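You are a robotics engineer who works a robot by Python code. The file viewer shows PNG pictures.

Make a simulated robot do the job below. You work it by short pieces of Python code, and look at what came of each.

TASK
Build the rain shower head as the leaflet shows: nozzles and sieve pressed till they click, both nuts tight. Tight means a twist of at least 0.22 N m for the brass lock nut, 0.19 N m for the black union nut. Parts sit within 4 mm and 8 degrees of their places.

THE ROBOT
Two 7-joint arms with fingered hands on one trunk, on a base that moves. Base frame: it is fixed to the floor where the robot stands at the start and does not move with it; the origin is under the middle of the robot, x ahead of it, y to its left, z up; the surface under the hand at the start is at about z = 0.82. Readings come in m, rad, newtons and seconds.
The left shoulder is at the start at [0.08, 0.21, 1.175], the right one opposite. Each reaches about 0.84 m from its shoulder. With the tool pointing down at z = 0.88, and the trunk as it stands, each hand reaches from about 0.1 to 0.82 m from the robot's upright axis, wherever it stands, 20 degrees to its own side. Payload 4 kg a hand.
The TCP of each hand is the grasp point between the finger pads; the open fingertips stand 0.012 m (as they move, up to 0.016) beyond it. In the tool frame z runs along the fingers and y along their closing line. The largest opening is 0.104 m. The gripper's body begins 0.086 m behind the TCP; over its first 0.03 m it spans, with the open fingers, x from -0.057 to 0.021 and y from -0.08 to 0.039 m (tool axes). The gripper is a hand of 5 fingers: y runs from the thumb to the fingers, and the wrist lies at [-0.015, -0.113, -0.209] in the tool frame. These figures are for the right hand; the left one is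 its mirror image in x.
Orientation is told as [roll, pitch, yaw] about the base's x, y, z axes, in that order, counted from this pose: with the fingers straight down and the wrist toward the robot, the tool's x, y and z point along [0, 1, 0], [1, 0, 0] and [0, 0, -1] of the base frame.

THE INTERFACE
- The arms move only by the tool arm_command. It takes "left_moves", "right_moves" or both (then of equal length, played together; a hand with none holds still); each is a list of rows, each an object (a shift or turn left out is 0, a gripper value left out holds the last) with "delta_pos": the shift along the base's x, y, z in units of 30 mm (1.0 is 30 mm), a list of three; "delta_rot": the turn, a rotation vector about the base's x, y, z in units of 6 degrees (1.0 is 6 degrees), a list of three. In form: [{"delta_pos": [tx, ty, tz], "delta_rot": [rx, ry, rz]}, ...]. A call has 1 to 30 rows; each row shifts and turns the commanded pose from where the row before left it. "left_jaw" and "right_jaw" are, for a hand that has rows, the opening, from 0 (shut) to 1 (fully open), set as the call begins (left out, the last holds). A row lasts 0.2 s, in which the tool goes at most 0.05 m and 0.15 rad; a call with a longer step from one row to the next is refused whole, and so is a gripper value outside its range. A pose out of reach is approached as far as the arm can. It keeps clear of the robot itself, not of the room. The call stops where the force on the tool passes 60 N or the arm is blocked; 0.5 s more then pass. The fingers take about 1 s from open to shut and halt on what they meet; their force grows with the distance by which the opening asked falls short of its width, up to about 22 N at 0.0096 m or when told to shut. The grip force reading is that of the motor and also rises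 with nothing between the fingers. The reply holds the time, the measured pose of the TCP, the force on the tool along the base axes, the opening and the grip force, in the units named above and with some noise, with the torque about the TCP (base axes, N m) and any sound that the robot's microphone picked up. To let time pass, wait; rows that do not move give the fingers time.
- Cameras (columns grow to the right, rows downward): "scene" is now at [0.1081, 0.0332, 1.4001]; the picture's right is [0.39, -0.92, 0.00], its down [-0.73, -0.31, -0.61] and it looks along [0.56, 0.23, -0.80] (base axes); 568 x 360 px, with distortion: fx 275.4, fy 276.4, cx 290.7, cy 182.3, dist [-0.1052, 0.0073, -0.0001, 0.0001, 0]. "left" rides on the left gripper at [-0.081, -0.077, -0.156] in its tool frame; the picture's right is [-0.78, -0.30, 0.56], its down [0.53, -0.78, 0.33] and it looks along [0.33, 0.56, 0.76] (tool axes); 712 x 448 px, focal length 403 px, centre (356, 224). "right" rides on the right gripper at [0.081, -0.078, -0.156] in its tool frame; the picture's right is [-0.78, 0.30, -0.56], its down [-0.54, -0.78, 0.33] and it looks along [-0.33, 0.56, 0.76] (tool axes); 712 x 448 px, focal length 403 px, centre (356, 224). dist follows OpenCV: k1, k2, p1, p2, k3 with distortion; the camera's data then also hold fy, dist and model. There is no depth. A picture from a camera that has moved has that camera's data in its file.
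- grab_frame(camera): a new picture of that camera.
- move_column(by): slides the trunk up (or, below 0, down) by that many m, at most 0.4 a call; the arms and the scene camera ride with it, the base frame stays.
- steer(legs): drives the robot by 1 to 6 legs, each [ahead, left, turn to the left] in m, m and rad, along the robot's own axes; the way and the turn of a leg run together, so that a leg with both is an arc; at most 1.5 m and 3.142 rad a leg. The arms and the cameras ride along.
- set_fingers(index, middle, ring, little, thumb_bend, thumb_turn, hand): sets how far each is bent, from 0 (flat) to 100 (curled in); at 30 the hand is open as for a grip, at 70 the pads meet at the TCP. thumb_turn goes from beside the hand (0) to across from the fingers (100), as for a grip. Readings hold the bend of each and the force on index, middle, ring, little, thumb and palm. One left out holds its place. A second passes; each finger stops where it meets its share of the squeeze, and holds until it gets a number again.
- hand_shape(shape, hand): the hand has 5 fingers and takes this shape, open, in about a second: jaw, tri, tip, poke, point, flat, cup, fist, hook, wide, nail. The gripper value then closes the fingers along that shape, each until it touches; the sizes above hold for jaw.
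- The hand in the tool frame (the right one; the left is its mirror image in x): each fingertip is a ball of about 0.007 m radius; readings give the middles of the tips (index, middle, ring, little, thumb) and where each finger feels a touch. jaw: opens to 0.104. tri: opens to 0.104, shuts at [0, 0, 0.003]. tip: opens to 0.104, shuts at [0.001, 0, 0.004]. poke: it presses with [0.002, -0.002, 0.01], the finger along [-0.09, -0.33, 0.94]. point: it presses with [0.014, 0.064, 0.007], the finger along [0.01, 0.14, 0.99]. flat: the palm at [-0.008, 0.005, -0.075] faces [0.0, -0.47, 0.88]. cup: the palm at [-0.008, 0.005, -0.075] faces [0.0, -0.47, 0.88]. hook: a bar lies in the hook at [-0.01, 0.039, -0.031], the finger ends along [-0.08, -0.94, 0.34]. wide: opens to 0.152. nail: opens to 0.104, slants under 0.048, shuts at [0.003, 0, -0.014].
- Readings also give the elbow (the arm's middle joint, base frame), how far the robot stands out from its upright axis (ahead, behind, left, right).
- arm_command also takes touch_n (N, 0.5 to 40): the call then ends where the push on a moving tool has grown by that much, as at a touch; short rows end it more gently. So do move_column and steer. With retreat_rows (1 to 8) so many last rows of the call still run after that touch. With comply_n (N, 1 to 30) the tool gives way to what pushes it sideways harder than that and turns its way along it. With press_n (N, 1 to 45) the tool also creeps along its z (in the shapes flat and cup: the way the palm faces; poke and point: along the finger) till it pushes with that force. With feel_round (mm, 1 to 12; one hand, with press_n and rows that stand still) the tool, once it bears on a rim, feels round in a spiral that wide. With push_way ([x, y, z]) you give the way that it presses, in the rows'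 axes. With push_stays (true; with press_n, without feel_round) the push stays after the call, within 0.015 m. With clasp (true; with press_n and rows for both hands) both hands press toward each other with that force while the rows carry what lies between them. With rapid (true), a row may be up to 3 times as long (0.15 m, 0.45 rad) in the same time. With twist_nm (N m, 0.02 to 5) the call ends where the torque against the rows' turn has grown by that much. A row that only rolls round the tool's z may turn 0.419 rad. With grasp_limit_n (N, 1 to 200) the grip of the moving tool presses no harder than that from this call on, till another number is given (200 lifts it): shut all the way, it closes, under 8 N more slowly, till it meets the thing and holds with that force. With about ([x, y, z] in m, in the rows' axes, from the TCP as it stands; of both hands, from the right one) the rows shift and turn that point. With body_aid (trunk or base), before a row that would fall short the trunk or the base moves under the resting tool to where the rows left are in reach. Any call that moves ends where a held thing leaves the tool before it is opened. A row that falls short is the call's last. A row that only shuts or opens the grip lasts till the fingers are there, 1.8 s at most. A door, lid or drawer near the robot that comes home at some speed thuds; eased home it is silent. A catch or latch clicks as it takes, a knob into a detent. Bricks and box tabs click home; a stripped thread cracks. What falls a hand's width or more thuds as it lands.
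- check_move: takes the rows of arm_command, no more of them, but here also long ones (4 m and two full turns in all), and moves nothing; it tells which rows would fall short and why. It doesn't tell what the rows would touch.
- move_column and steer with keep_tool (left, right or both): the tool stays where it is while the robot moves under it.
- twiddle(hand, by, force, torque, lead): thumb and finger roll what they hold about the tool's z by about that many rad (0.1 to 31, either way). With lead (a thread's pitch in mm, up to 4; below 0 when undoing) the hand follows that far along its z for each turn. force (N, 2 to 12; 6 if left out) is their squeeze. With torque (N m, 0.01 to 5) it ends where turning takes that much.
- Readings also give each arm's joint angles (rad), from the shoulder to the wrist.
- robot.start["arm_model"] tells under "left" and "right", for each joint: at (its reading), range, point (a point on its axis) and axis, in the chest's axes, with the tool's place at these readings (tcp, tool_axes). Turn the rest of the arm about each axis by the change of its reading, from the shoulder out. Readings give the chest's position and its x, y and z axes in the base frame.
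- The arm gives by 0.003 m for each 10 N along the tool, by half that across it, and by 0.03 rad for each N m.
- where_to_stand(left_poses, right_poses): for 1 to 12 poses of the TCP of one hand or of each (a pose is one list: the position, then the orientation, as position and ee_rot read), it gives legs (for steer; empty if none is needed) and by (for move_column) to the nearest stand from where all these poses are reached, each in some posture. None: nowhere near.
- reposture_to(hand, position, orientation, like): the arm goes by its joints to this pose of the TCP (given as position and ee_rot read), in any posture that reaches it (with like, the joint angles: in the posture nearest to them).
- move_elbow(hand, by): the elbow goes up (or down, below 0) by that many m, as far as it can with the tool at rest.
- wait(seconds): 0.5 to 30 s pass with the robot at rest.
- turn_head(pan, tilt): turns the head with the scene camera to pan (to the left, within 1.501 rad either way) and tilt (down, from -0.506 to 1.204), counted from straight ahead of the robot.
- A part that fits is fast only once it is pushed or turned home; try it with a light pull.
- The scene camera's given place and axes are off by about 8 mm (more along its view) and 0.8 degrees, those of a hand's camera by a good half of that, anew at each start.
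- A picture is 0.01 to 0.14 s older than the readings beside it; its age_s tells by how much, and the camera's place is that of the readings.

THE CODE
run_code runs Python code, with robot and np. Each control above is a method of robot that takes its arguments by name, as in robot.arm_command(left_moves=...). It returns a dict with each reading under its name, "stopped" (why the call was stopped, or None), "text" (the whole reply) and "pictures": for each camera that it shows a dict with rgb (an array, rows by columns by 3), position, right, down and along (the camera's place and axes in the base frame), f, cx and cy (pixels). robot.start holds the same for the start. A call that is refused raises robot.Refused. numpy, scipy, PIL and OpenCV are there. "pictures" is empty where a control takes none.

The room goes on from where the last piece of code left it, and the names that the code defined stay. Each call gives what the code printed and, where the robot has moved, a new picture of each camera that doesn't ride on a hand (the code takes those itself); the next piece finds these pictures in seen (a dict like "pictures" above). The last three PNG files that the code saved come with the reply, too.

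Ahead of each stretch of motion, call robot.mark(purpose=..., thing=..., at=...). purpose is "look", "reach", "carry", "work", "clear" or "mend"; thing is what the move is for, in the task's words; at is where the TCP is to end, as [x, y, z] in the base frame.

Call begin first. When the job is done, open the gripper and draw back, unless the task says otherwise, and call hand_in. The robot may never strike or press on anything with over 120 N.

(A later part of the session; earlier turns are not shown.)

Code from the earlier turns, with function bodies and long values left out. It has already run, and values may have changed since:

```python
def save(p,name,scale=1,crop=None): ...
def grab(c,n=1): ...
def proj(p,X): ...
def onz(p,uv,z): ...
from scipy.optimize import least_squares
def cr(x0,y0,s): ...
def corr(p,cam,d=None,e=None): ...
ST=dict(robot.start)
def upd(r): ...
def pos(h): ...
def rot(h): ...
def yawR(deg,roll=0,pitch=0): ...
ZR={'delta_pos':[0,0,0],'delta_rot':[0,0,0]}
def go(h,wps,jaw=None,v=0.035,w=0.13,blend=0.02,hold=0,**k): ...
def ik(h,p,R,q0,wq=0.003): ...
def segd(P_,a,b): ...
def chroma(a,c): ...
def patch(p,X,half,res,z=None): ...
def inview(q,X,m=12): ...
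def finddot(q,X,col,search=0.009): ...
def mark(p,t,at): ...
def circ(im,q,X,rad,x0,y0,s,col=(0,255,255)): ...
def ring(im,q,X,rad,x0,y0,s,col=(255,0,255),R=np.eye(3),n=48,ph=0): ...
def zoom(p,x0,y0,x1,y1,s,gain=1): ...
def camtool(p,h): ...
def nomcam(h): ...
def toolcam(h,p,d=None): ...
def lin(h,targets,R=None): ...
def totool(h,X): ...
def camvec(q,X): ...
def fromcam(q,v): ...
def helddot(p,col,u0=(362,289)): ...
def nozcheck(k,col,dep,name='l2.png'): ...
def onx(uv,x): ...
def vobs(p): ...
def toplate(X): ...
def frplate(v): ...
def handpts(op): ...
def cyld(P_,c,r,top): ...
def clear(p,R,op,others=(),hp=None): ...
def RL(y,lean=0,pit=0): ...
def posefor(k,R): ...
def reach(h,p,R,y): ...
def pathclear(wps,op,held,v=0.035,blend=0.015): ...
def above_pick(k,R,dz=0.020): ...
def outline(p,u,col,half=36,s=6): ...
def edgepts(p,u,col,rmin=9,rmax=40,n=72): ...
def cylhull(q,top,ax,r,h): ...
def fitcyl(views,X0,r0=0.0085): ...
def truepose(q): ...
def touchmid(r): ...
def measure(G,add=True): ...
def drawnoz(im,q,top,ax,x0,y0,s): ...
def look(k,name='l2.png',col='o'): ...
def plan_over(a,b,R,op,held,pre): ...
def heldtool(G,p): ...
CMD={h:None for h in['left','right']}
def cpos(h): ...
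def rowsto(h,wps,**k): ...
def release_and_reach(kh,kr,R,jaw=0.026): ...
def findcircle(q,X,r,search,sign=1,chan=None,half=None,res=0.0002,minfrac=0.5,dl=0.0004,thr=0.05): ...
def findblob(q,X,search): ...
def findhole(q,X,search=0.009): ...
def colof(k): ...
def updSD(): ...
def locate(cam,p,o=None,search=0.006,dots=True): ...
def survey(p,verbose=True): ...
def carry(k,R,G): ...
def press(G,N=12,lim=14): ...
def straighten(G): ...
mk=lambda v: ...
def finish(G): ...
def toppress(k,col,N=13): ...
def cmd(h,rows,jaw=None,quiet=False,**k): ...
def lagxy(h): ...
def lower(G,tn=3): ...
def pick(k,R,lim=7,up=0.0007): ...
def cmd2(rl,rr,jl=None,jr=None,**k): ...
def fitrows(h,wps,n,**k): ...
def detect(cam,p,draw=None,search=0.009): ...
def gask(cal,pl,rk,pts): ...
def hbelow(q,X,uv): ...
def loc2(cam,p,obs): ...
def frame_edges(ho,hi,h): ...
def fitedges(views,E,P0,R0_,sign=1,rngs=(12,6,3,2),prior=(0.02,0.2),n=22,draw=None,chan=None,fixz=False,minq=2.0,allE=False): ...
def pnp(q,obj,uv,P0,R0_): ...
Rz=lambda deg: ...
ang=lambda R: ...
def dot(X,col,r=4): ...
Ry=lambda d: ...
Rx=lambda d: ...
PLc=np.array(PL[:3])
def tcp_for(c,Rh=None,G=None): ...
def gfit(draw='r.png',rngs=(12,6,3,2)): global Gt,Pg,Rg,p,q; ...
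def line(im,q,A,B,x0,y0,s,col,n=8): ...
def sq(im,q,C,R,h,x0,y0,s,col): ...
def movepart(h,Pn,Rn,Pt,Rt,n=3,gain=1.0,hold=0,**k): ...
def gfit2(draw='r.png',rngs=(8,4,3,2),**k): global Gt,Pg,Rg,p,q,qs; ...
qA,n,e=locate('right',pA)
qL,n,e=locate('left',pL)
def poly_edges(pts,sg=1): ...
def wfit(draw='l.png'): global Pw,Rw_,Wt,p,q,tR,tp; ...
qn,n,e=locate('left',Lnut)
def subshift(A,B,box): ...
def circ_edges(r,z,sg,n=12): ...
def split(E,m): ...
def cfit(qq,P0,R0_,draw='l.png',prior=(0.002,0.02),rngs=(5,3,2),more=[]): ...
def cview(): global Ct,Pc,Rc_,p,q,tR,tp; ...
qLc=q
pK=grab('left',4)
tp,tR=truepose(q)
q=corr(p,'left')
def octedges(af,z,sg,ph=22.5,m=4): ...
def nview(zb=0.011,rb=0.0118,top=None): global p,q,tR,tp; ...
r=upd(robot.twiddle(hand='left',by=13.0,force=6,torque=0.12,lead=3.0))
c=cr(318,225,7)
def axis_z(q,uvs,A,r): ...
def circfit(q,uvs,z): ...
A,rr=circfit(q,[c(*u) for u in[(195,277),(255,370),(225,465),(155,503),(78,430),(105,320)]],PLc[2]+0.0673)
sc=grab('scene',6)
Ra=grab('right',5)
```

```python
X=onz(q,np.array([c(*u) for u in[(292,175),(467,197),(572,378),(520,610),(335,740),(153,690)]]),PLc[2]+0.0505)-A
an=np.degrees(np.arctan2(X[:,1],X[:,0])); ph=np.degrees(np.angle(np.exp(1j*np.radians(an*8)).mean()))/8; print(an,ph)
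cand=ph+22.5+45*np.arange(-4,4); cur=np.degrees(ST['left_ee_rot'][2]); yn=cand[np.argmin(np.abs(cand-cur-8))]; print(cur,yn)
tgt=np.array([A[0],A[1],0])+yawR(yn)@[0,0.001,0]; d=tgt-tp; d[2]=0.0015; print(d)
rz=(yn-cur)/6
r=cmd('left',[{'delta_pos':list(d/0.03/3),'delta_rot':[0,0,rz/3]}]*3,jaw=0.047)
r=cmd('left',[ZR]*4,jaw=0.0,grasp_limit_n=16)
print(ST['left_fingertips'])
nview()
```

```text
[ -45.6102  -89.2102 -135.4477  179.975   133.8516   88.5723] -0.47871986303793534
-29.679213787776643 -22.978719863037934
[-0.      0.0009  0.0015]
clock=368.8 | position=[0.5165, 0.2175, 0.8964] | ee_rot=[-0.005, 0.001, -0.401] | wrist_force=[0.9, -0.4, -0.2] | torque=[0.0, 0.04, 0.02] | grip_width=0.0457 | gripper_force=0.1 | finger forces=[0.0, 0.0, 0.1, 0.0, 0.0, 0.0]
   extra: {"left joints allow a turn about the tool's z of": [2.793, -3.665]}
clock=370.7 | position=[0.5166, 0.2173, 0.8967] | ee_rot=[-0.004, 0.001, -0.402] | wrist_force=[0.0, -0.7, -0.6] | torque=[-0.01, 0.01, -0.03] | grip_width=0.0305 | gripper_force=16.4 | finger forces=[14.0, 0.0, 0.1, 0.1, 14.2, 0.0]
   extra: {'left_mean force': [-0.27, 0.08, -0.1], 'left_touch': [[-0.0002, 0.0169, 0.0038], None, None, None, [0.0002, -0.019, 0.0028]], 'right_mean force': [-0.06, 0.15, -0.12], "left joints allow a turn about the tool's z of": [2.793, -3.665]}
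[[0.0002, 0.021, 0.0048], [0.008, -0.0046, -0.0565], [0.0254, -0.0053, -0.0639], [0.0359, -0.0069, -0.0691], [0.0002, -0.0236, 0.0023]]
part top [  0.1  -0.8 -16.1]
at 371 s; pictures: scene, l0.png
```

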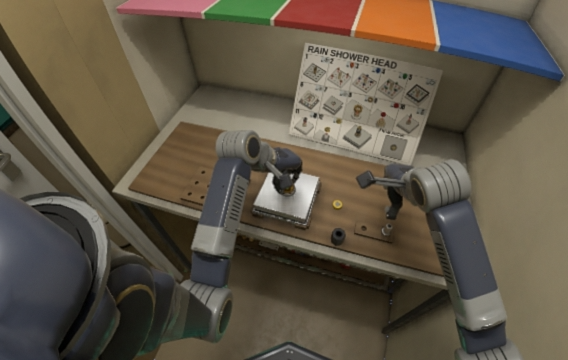

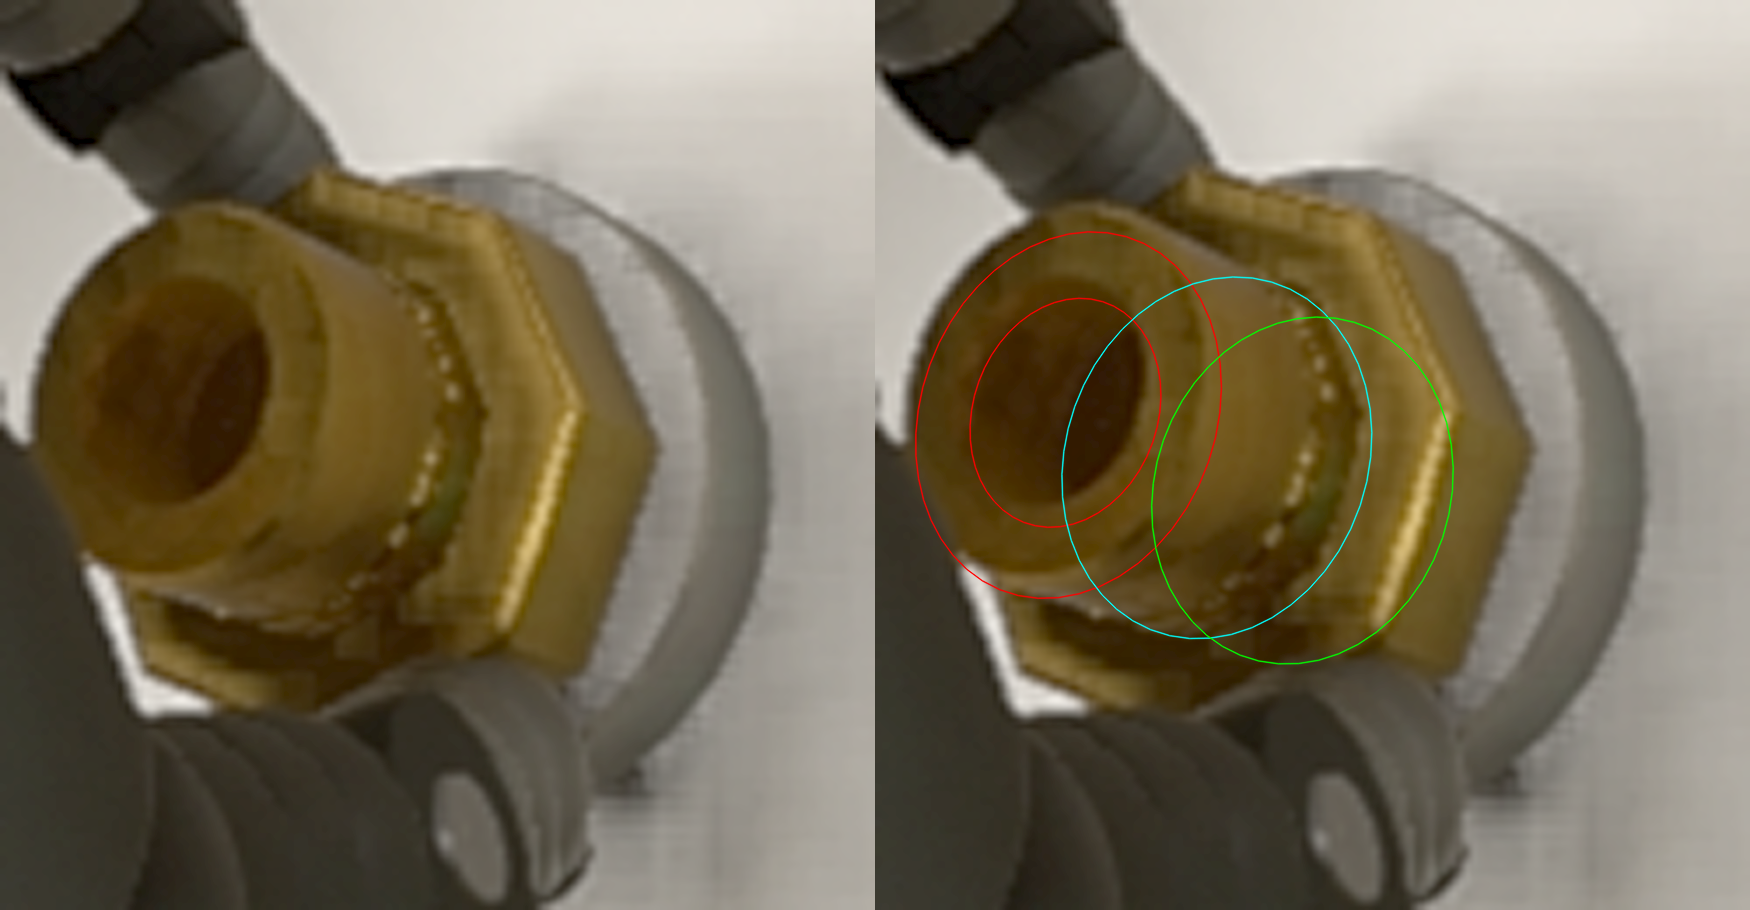

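```python
def turnrows(n,deg,pitch=0.0):
    return [{'delta_pos':[0,0,-pitch*deg/360/0.03],'delta_rot':[0,0,-deg/6]}]*n
ab=[float(x) for x in rot('left')@[0,-0.0011,0]]
r=cmd('left',turnrows(14,2.5,0.0025),twist_nm=0.27,about=ab)
print(ST['left_fingertips'])
nview()
```

```text
clock=375.5 | position=[0.5163, 0.2172, 0.8974] | ee_rot=[-0.002, -0.001, -0.836] | wrist_force=[-2.1, -0.7, -0.4] | torque=[0.0, 0.01, 0.24] | grip_width=0.0289 | gripper_force=16.2 | finger forces=[14.9, 0.0, 0.0, 0.0, 15.4, 0.0]
   STOP: stopped in row 11 (left hand): the torque grew by the amount asked; the commanded pose is now the measured one
   extra: {'left_touch': [[0.0003, 0.017, 0.0042], None, None, None, [0.001, -0.0189, 0.0034]], "left joints allow a turn about the tool's z of": [2.443, -4.014], 'stopped in row 11 (left hand)': 'the torque grew by the amount asked; the commanded pose is now the measured one'}
[[0.0009, 0.0212, 0.0035], [0.0079, -0.0027, -0.0587], [0.0242, -0.0041, -0.0659], [0.037, -0.0064, -0.0712], [0.0002, -0.0236, 0.0023]]
part top [ -1.4   0.7 -16.1]
at 376 s; pictures: scene, l0.png
```

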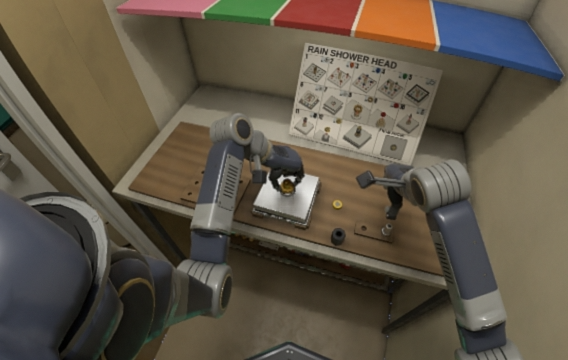

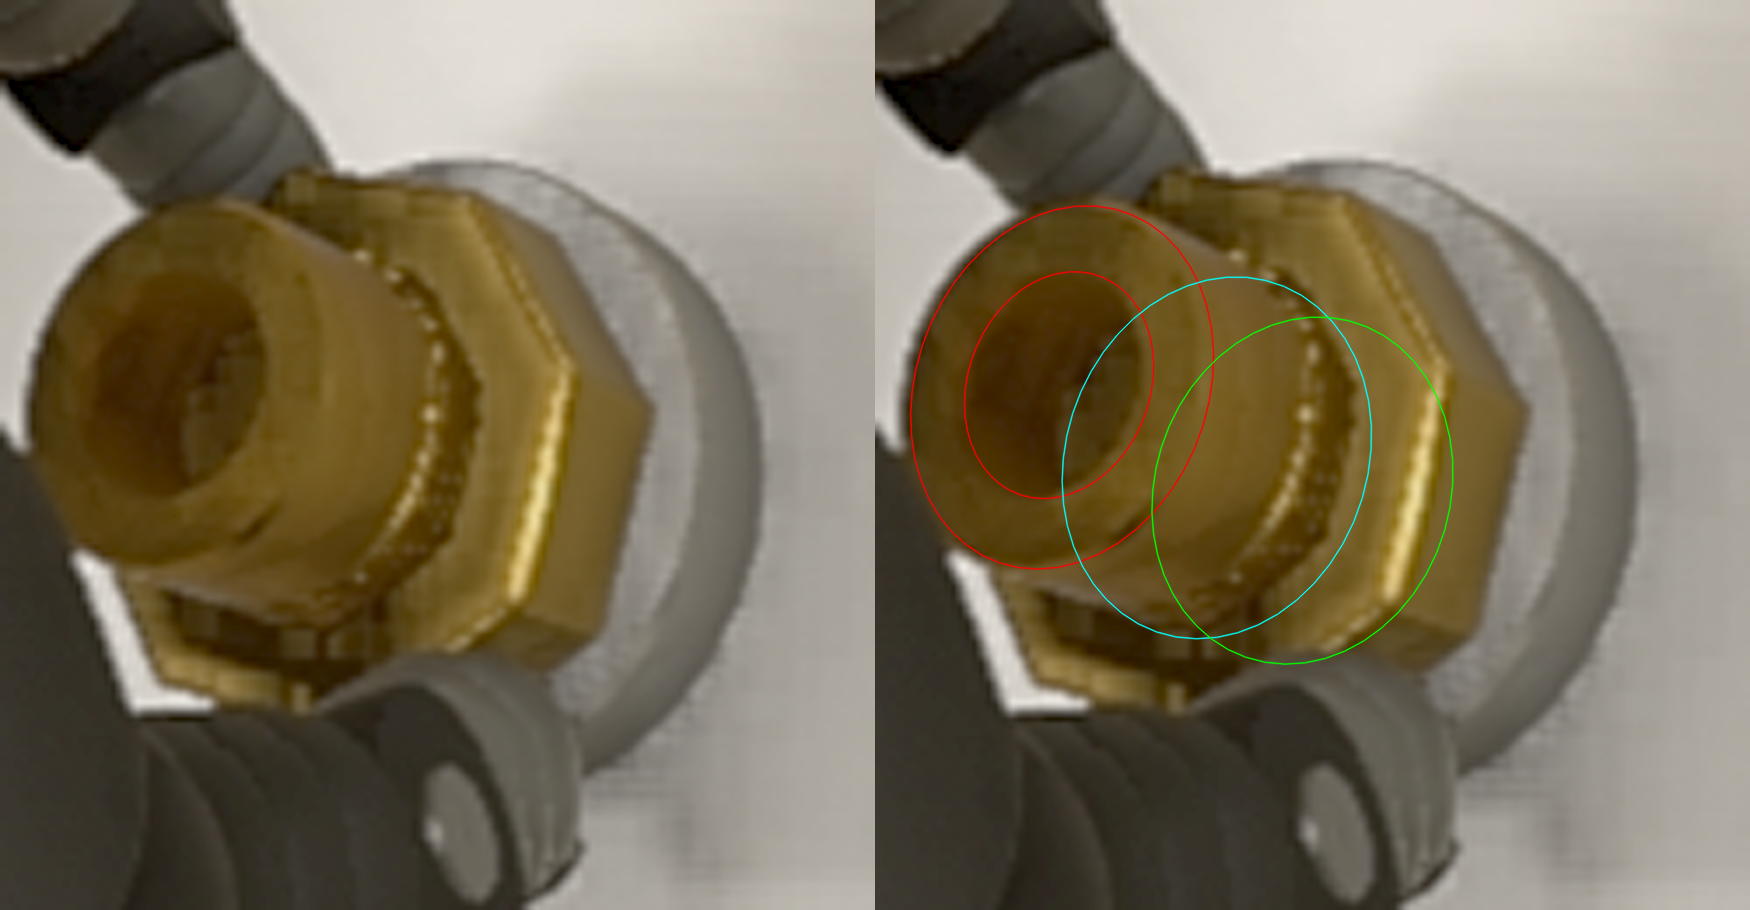

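```python
ab=[float(x) for x in rot('left')@[0,-0.0011,0]]
r=cmd('left',turnrows(4,1.6)+[ZR]*2,twist_nm=0.12,about=ab)
T=[robot.grab_frame(camera='scene').get('left_torque') for i in range(6)]; print(T)
nview()
```

```text
clock=377.8 | position=[0.5151, 0.2173, 0.8969] | ee_rot=[-0.003, 0.0, -0.939] | wrist_force=[1.5, -0.3, -0.7] | torque=[-0.02, -0.02, 0.3] | grip_width=0.0289 | gripper_force=16.4 | finger forces=[16.7, 0.0, 0.1, 0.0, 15.6, 0.1]
   extra: {'left_mean force': [1.58, -0.14, 0.26], 'left_touch': [[-0.0002, 0.0178, 0.004], None, None, None, [0.0021, -0.0192, 0.0026]], 'right_mean force': [-0.06, 0.05, 0.05], "left joints allow a turn about the tool's z of": [2.269, -4.189]}
[None, None, None, None, None, None]
part top [ -1.6  -0.4 -16.2]
at 378 s; pictures: scene, l0.png
```

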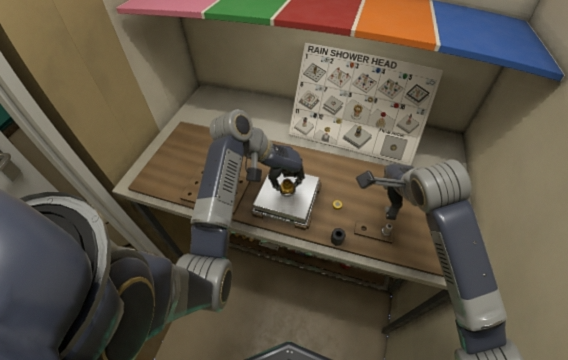

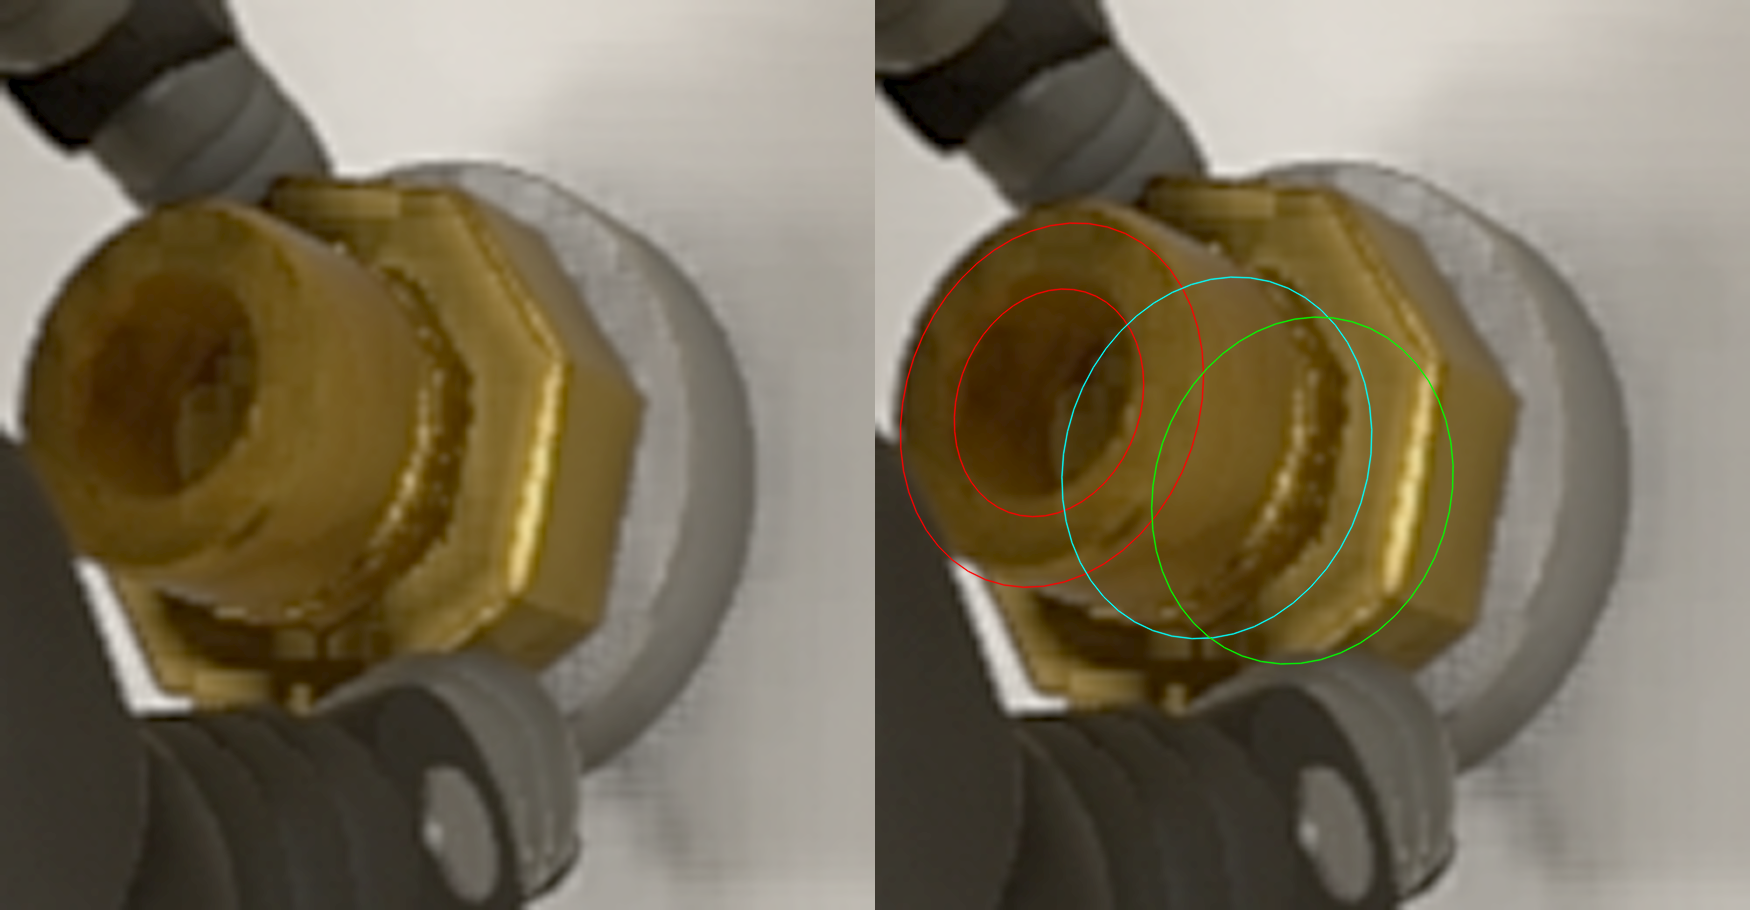

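```python
RED=np.array([0.6391,0.3149,0.8481]); qK=corr(pK,'left')
ims=[]
for qq in (qn,qLc,qL,qA):
    u=proj(qq,RED); x0,y0=max(0,int(u[0])-24),max(0,int(u[1])-22); im=zoom(qq,x0,y0,x0+56,y0+56,12,1.4); print(x0,y0)
    ring(im,qq,RED,0.011,x0,y0,12,(0,255,255)); ring(im,qq,RED-[0,0,0.008],0.011,x0,y0,12,(0,255,0)); ring(im,qq,RED-[0,0,0.0145],0.006,x0,y0,12,(255,255,0)); ims.append(im)
save(np.vstack([np.hstack(ims[:2]),np.hstack(ims[2:])]),'l.png')
```

```text
287 129
282 111
457 10
327 0
at 378 s; pictures: l.png
```

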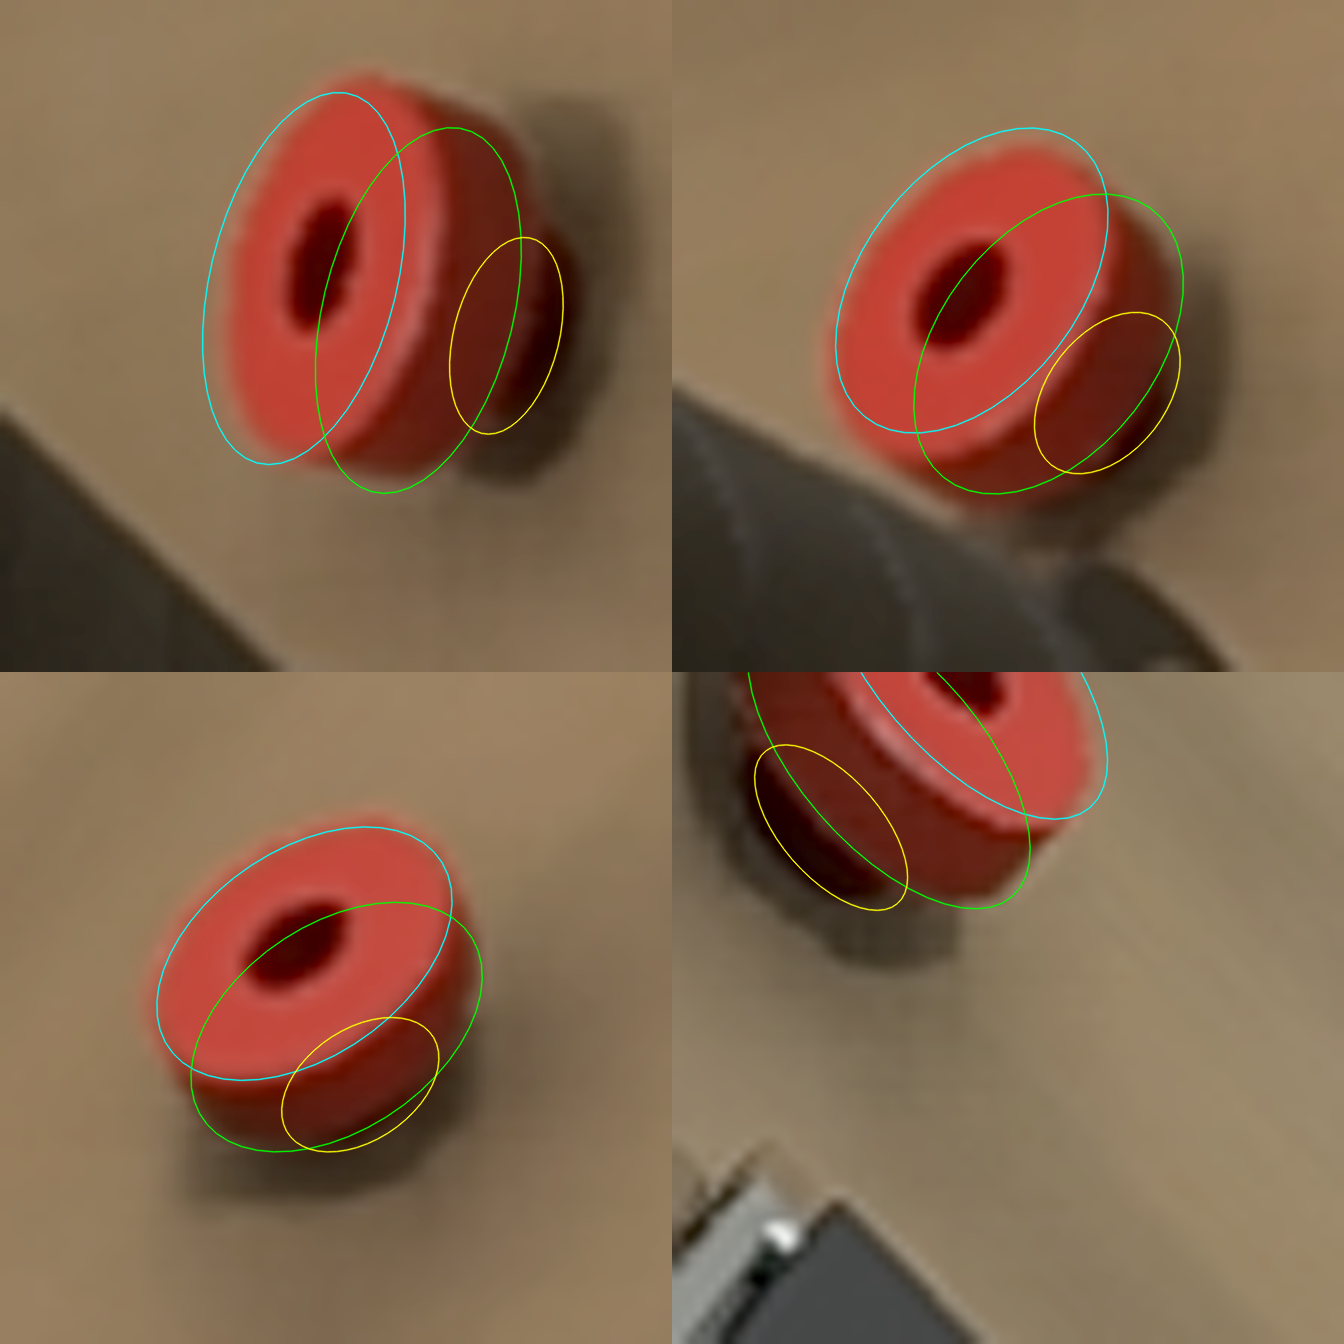

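```python
RED=np.array([0.639,0.3149,0.8478]); Rr=yawR(-30)
mark('clear','brass lock nut',pos('left')+[0,0,0.04])
r=cmd('left',[ZR]*3+[mk([0,0,z]) for z in (0.005,0.014,0.018)],jaw=0.05)
pN=grab('left',4); save(pN,'l0.png',2)
mark('reach','red insert',RED-[0,0,0.001])
r=go('left',[(np.array([0.60,0.29,0.935]),Rr),(RED+[-0.001,0,0.035],Rr),(RED+[-0.001,0,0.021],Rr)],jaw=0.036,v=0.03,blend=0.015)
p=grab('left',3); q=corr(p,'left'); q['hand']='left'; tp,tR=truepose(q)
f=findcircle(q,RED,0.004,0.003,sign=1,chan=lambda im:np.log(im[...,0].astype(float)+10),minfrac=0.3); print(f)
x0,y0,s=320,215,7; im=zoom(q,x0,y0,x0+125,y0+150,s,1.4); ring(im,q,f[1],0.0112,x0,y0,s,(0,255,255)); ring(im,q,f[1],0.004,x0,y0,s,(0,255,255)); save(im,'l.png'); print(ST['left_fingertips'])
```

```text
clock=380.5 | position=[0.516, 0.2155, 0.935] | ee_rot=[-0.003, -0.001, -0.946] | wrist_force=[-0.6, 0.8, -0.1] | torque=[0.02, -0.02, 0.03] | grip_width=0.0498 | gripper_force=0.1 | finger forces=[0.0, 0.1, 0.0, 0.0, 0.0, 0.0]
   extra: {"left joints allow a turn about the tool's z of": [2.443, -4.189]}
clock=382.5 | position=[0.6379, 0.3159, 0.8681] | ee_rot=[0.001, -0.001, -0.531] | wrist_force=[0.2, 0.0, 0.1] | torque=[0.0, -0.02, 0.01] | grip_width=0.0358 | gripper_force=0.0 | finger forces=[0.0, 0.0, 0.1, 0.1, 0.1, 0.1]
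   extra: {"left joints allow a turn about the tool's z of": [0.524, -2.269]}
(array([385.4185, 290.7065]), array([0.6395, 0.3145, 0.8478]), np.float64(1.0))
[[-0.0007, 0.0254, 0.0038], [0.0096, -0.0036, -0.0479], [0.0254, -0.0078, -0.0555], [0.0366, -0.009, -0.0614], [0.0006, -0.0259, 0.003]]
at 383 s; pictures: scene, l0.png, l.png
```

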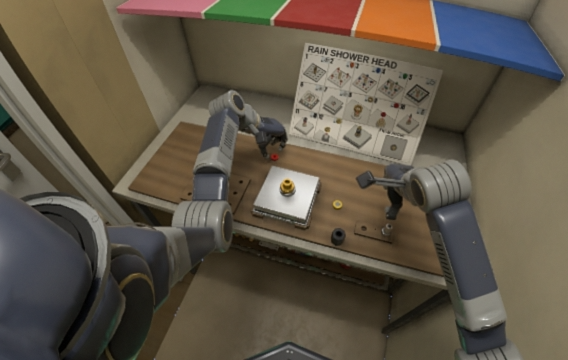

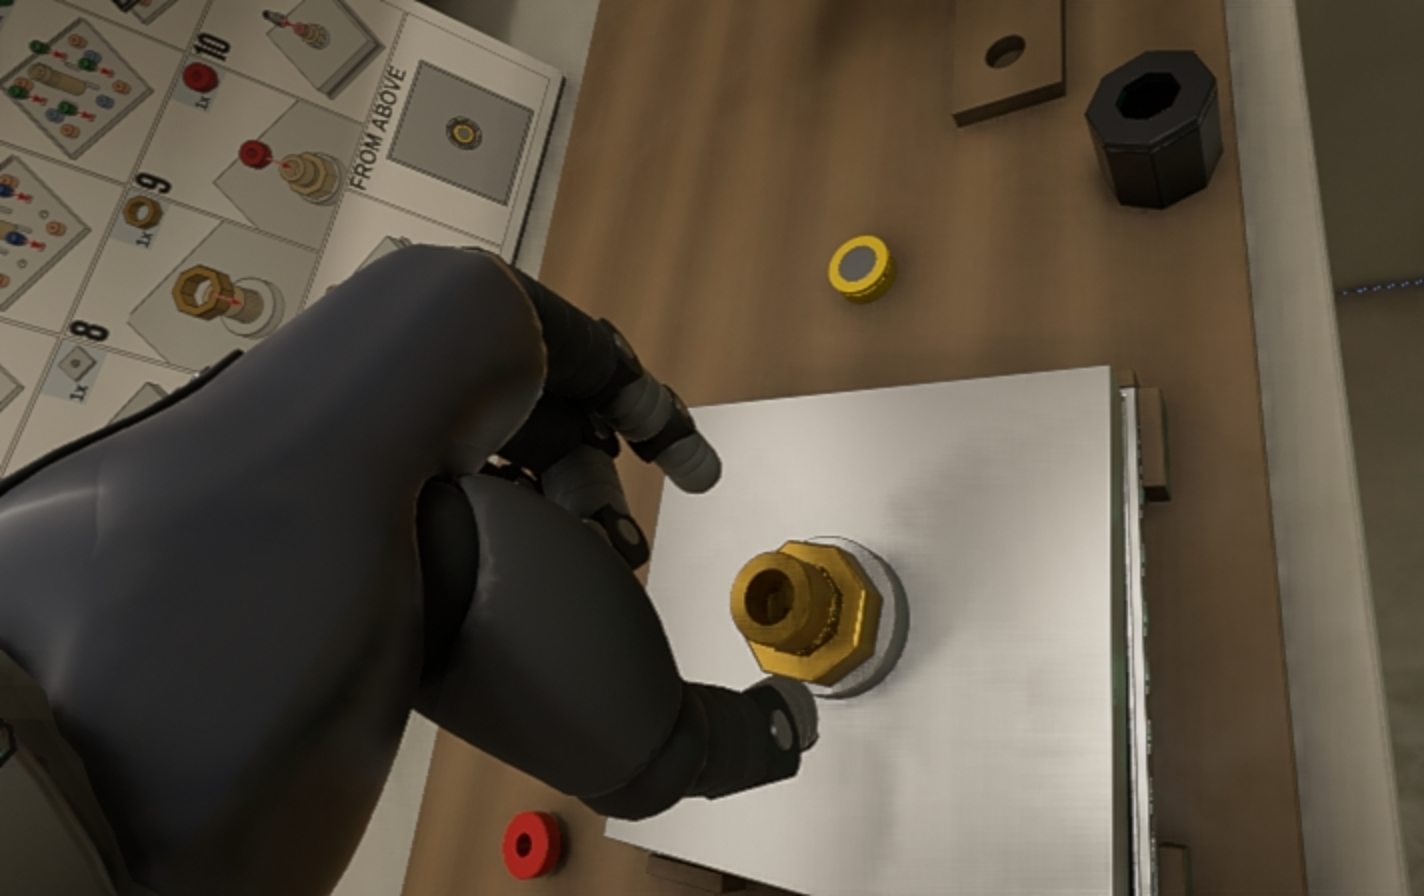

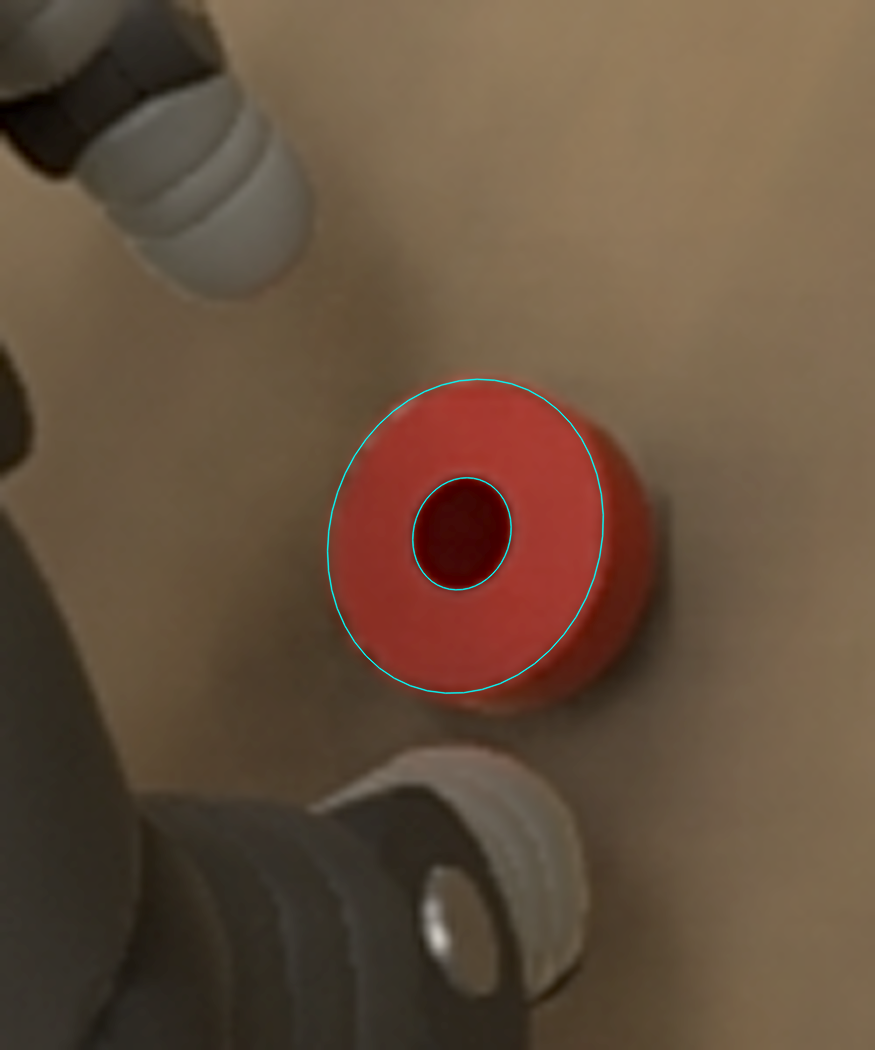

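```python
RED=f[1].copy()
d=RED+Rr@[0,0.0005,0]+[0,0,-0.0005]-tp; print(d)
r=cmd('left',[mk(d*k) for k in(0.3,0.35,0.25,0.1)],jaw=0.032)
redch=lambda im:np.log(im[...,0].astype(float)+10)
p=grab('left',3); q=corr(p,'left'); q['hand']='left'; tp,tR=truepose(q)
f=findcircle(q,RED,0.004,0.003,sign=1,chan=redch,minfrac=0.3); print(f, tR.T@(f[1]-tp), tp)
x0,y0,s=320,215,7; im=zoom(q,x0,y0,x0+125,y0+150,s,1.4); ring(im,q,f[1],0.0112,x0,y0,s,(0,255,255)); save(im,'l.png'); print(ST['left_fingertips'])
```

```text
[ 0.0011 -0.0016 -0.0197]
clock=383.6 | position=[0.6407, 0.3138, 0.8486] | ee_rot=[0.003, -0.001, -0.531] | wrist_force=[0.4, 0.0, -0.1] | torque=[0.03, 0.01, -0.01] | grip_width=0.0309 | gripper_force=0.1 | finger forces=[0.0, 0.0, 0.1, 0.0, 0.0, 0.1]
   extra: {"left joints allow a turn about the tool's z of": [0.524, -2.094]}
(array([365.8106, 287.9701]), array([0.6391, 0.3143, 0.8478]), np.float64(1.0)) [-0.0001 -0.0012  0.0007] [0.6401 0.3138 0.8485]
[[-0.0006, 0.0234, 0.0032], [0.0092, -0.004, -0.0477], [0.0249, -0.0071, -0.0551], [0.0362, -0.0093, -0.0609], [-0.0001, -0.0229, 0.0028]]
at 384 s; pictures: scene, l.png
```

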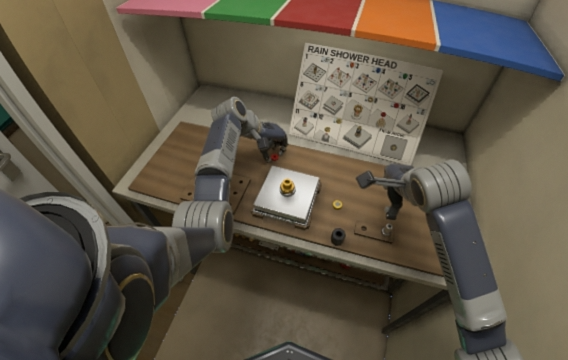

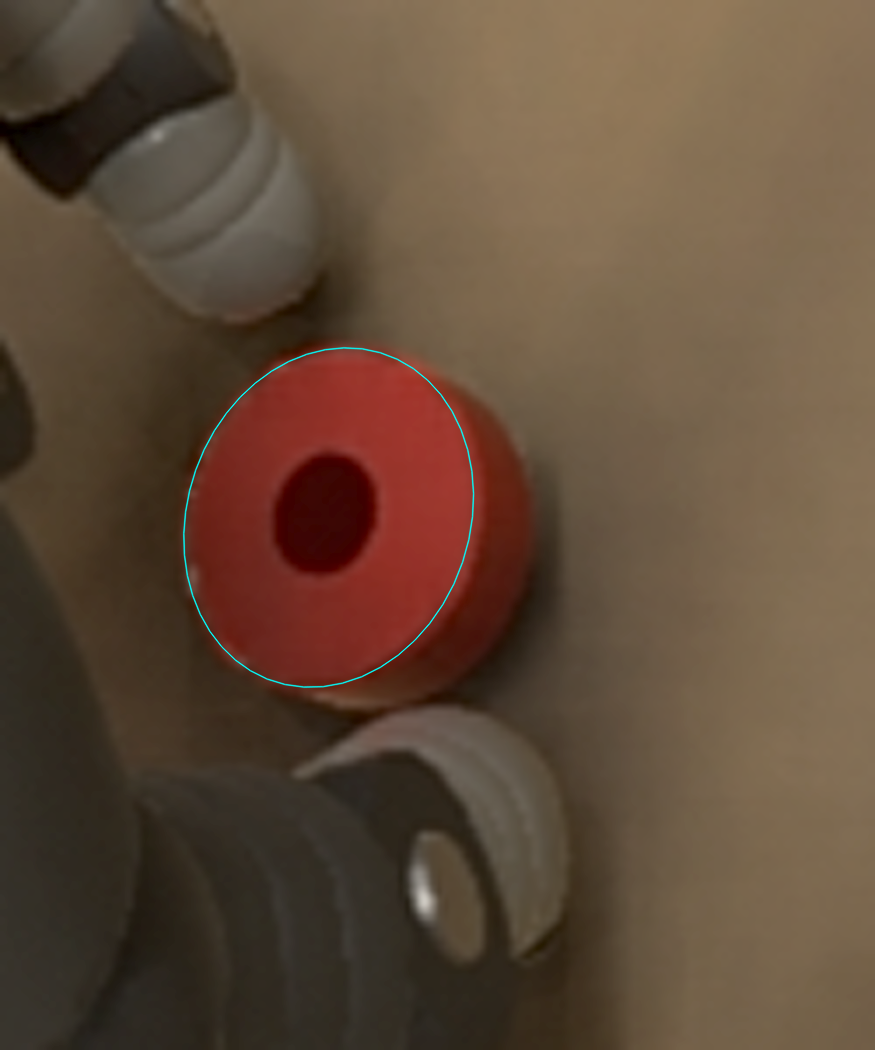

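```python
r=cmd('left',[mk([-0.0003,0.0002,-0.0012])]+[ZR]*3,jaw=0.0,grasp_limit_n=5)
p=grab('left',2); q1=corr(p,'left'); q1['hand']='left'; tp1,tR1=truepose(q1)
f=findcircle(q1,RED,0.004,0.003,sign=1,chan=redch,minfrac=0.3); Nt=tR1.T@(f[1]-tp1); print(Nt)
mark('carry','red insert',PLc+[0,0,0.075])
STEM=PLc+[0.0003,0,0.0673]
hov=STEM+[-0.001,0,0.0145+0.005]-Rr@Nt; print(hov)
r=go('left',[(pos('left')+[-0.004,-0.003,0.06],None),(hov+[0.04,0.03,0.014],None),(hov+[0,0,0.01],None),(hov,None)],v=0.026,blend=0.012,hold=1)
def rview():
    global p,q,tp,tR,N_
    p=grab('left',4); q=corr(p,'left'); q['hand']='left'; tp,tR=truepose(q); N_=tp+tR@Nt
    f=findcircle(q,N_,0.004,0.002,sign=1,chan=redch,minfrac=0.3); print('top',np.round((N_-STEM)*1e3,1),None if f is None else np.round((f[1]-STEM)*1e3,1))
    x0,y0,s=330,235,7; im=zoom(q,x0,y0,x0+125,y0+125,s,1.6); im2=im.copy(); ring(im2,q,STEM,0.007,x0,y0,s,(255,0,0)); ring(im2,q,STEM,0.0112,x0,y0,s,(255,0,0)); ring(im2,q,N_,0.0112,x0,y0,s,(0,255,255)); ring(im2,q,N_+tR@[0,0,0.008],0.0112,x0,y0,s,(0,255,0)); ring(im2,q,STEM-[0,0,0.0286],0.022,x0,y0,s,(255,0,0))
    save(np.hstack([im,im2]),'l0.png')
rview()
```

```text
clock=384.9 | position=[0.6398, 0.3144, 0.8469] | ee_rot=[0.003, 0.0, -0.531] | wrist_force=[-0.5, 0.6, 0.2] | torque=[0.04, 0.03, 0.02] | grip_width=0.0192 | gripper_force=4.9 | finger forces=[4.9, 0.0, 0.0, 0.0, 4.8, 0.0]
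   extra: {'left_mean force': [-0.11, 0.12, -0.01], 'left_touch': [[-0.0008, 0.0095, 0.0037], None, None, None, [0.0011, -0.0123, 0.0024]], 'right_mean force': [0.05, -0.25, -0.2], "left joints allow a turn about the tool's z of": [0.524, -2.094]}
[-0.0009 -0.001  -0.0025]
[0.5167 0.2184 0.9307]
clock=387.4 | position=[0.5191, 0.2174, 0.9309] | ee_rot=[0.006, -0.001, -0.53] | wrist_force=[-0.1, -0.5, -0.3] | torque=[-0.02, -0.02, 0.04] | grip_width=0.0176 | gripper_force=5.1 | finger forces=[5.1, 0.1, 0.0, 0.0, 5.0, 0.0]
   extra: {'left_touch': [[-0.0005, 0.0099, 0.0038], None, None, None, [0.0011, -0.0122, 0.0021]], "left joints allow a turn about the tool's z of": [2.793, -3.84]}
top [ 1.4 -0.7 18.6] [ 0.9 -0.4 18.6]
at 387 s; pictures: scene, l0.png
```

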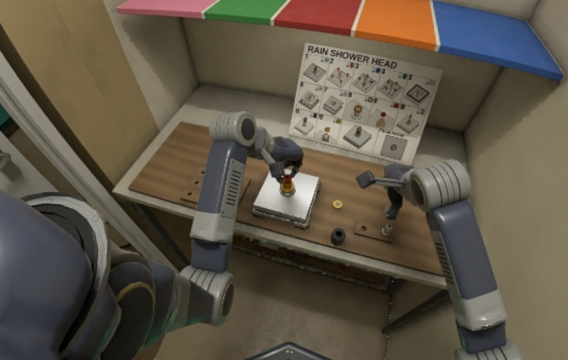

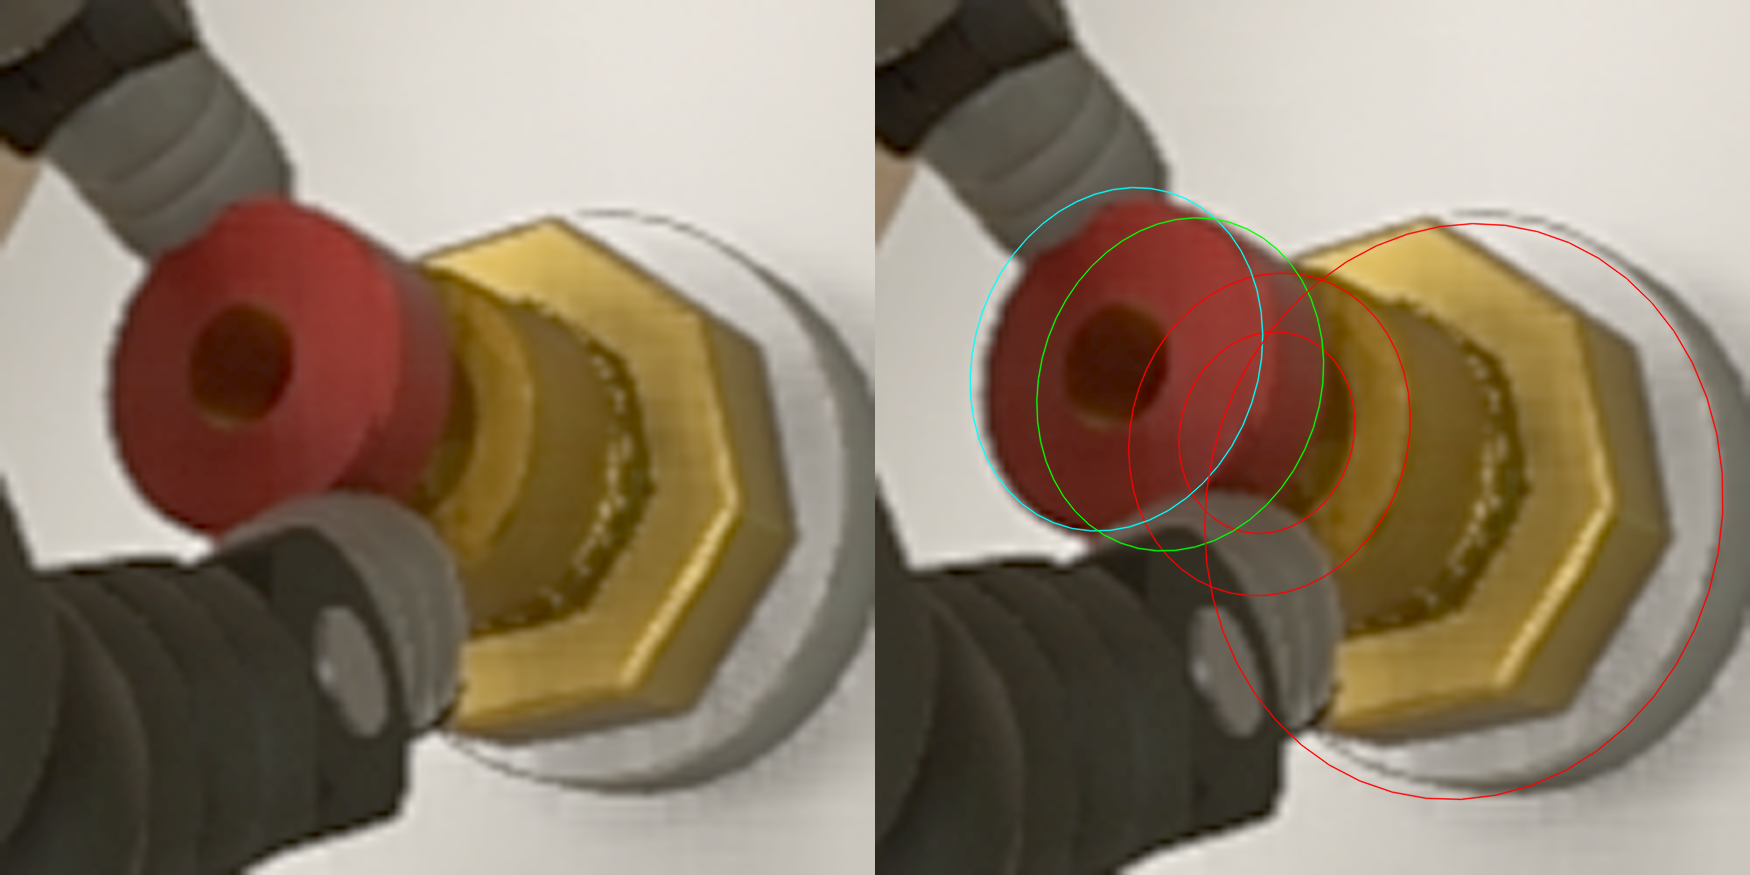

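```python
r=cmd('left',[mk([-0.0003,0,-0.0015])]*2+[mk([0,0,-0.0016])]*9,touch_n=2.5)
rview()
```

```text
clock=389.7 | position=[0.5181, 0.2201, 0.9212] | ee_rot=[0.004, -0.001, -0.53] | wrist_force=[0.5, -0.8, 0.7] | torque=[-0.01, -0.04, -0.02] | grip_width=0.0178 | gripper_force=4.8 | finger forces=[4.9, 0.1, 0.1, 0.0, 4.7, 0.0]
   STOP: stopped in row 9 (left hand): the force on the tool changed by as much as was asked; the commanded pose now lies on the row's line, as far along as the tool got
   extra: {'left_touch': [[-0.0012, 0.0095, 0.0031], None, None, None, [0.0005, -0.0115, 0.0026]], "left joints allow a turn about the tool's z of": [2.793, -3.84], 'stopped in row 9 (left hand)': "the force on the tool changed by as much as was asked; the commanded pose now lies on the row's line, as far along as the tool got"}
top [0.1 1.  9.3] [-0.   0.7  9.3]
at 390 s; pictures: scene, l0.png
```

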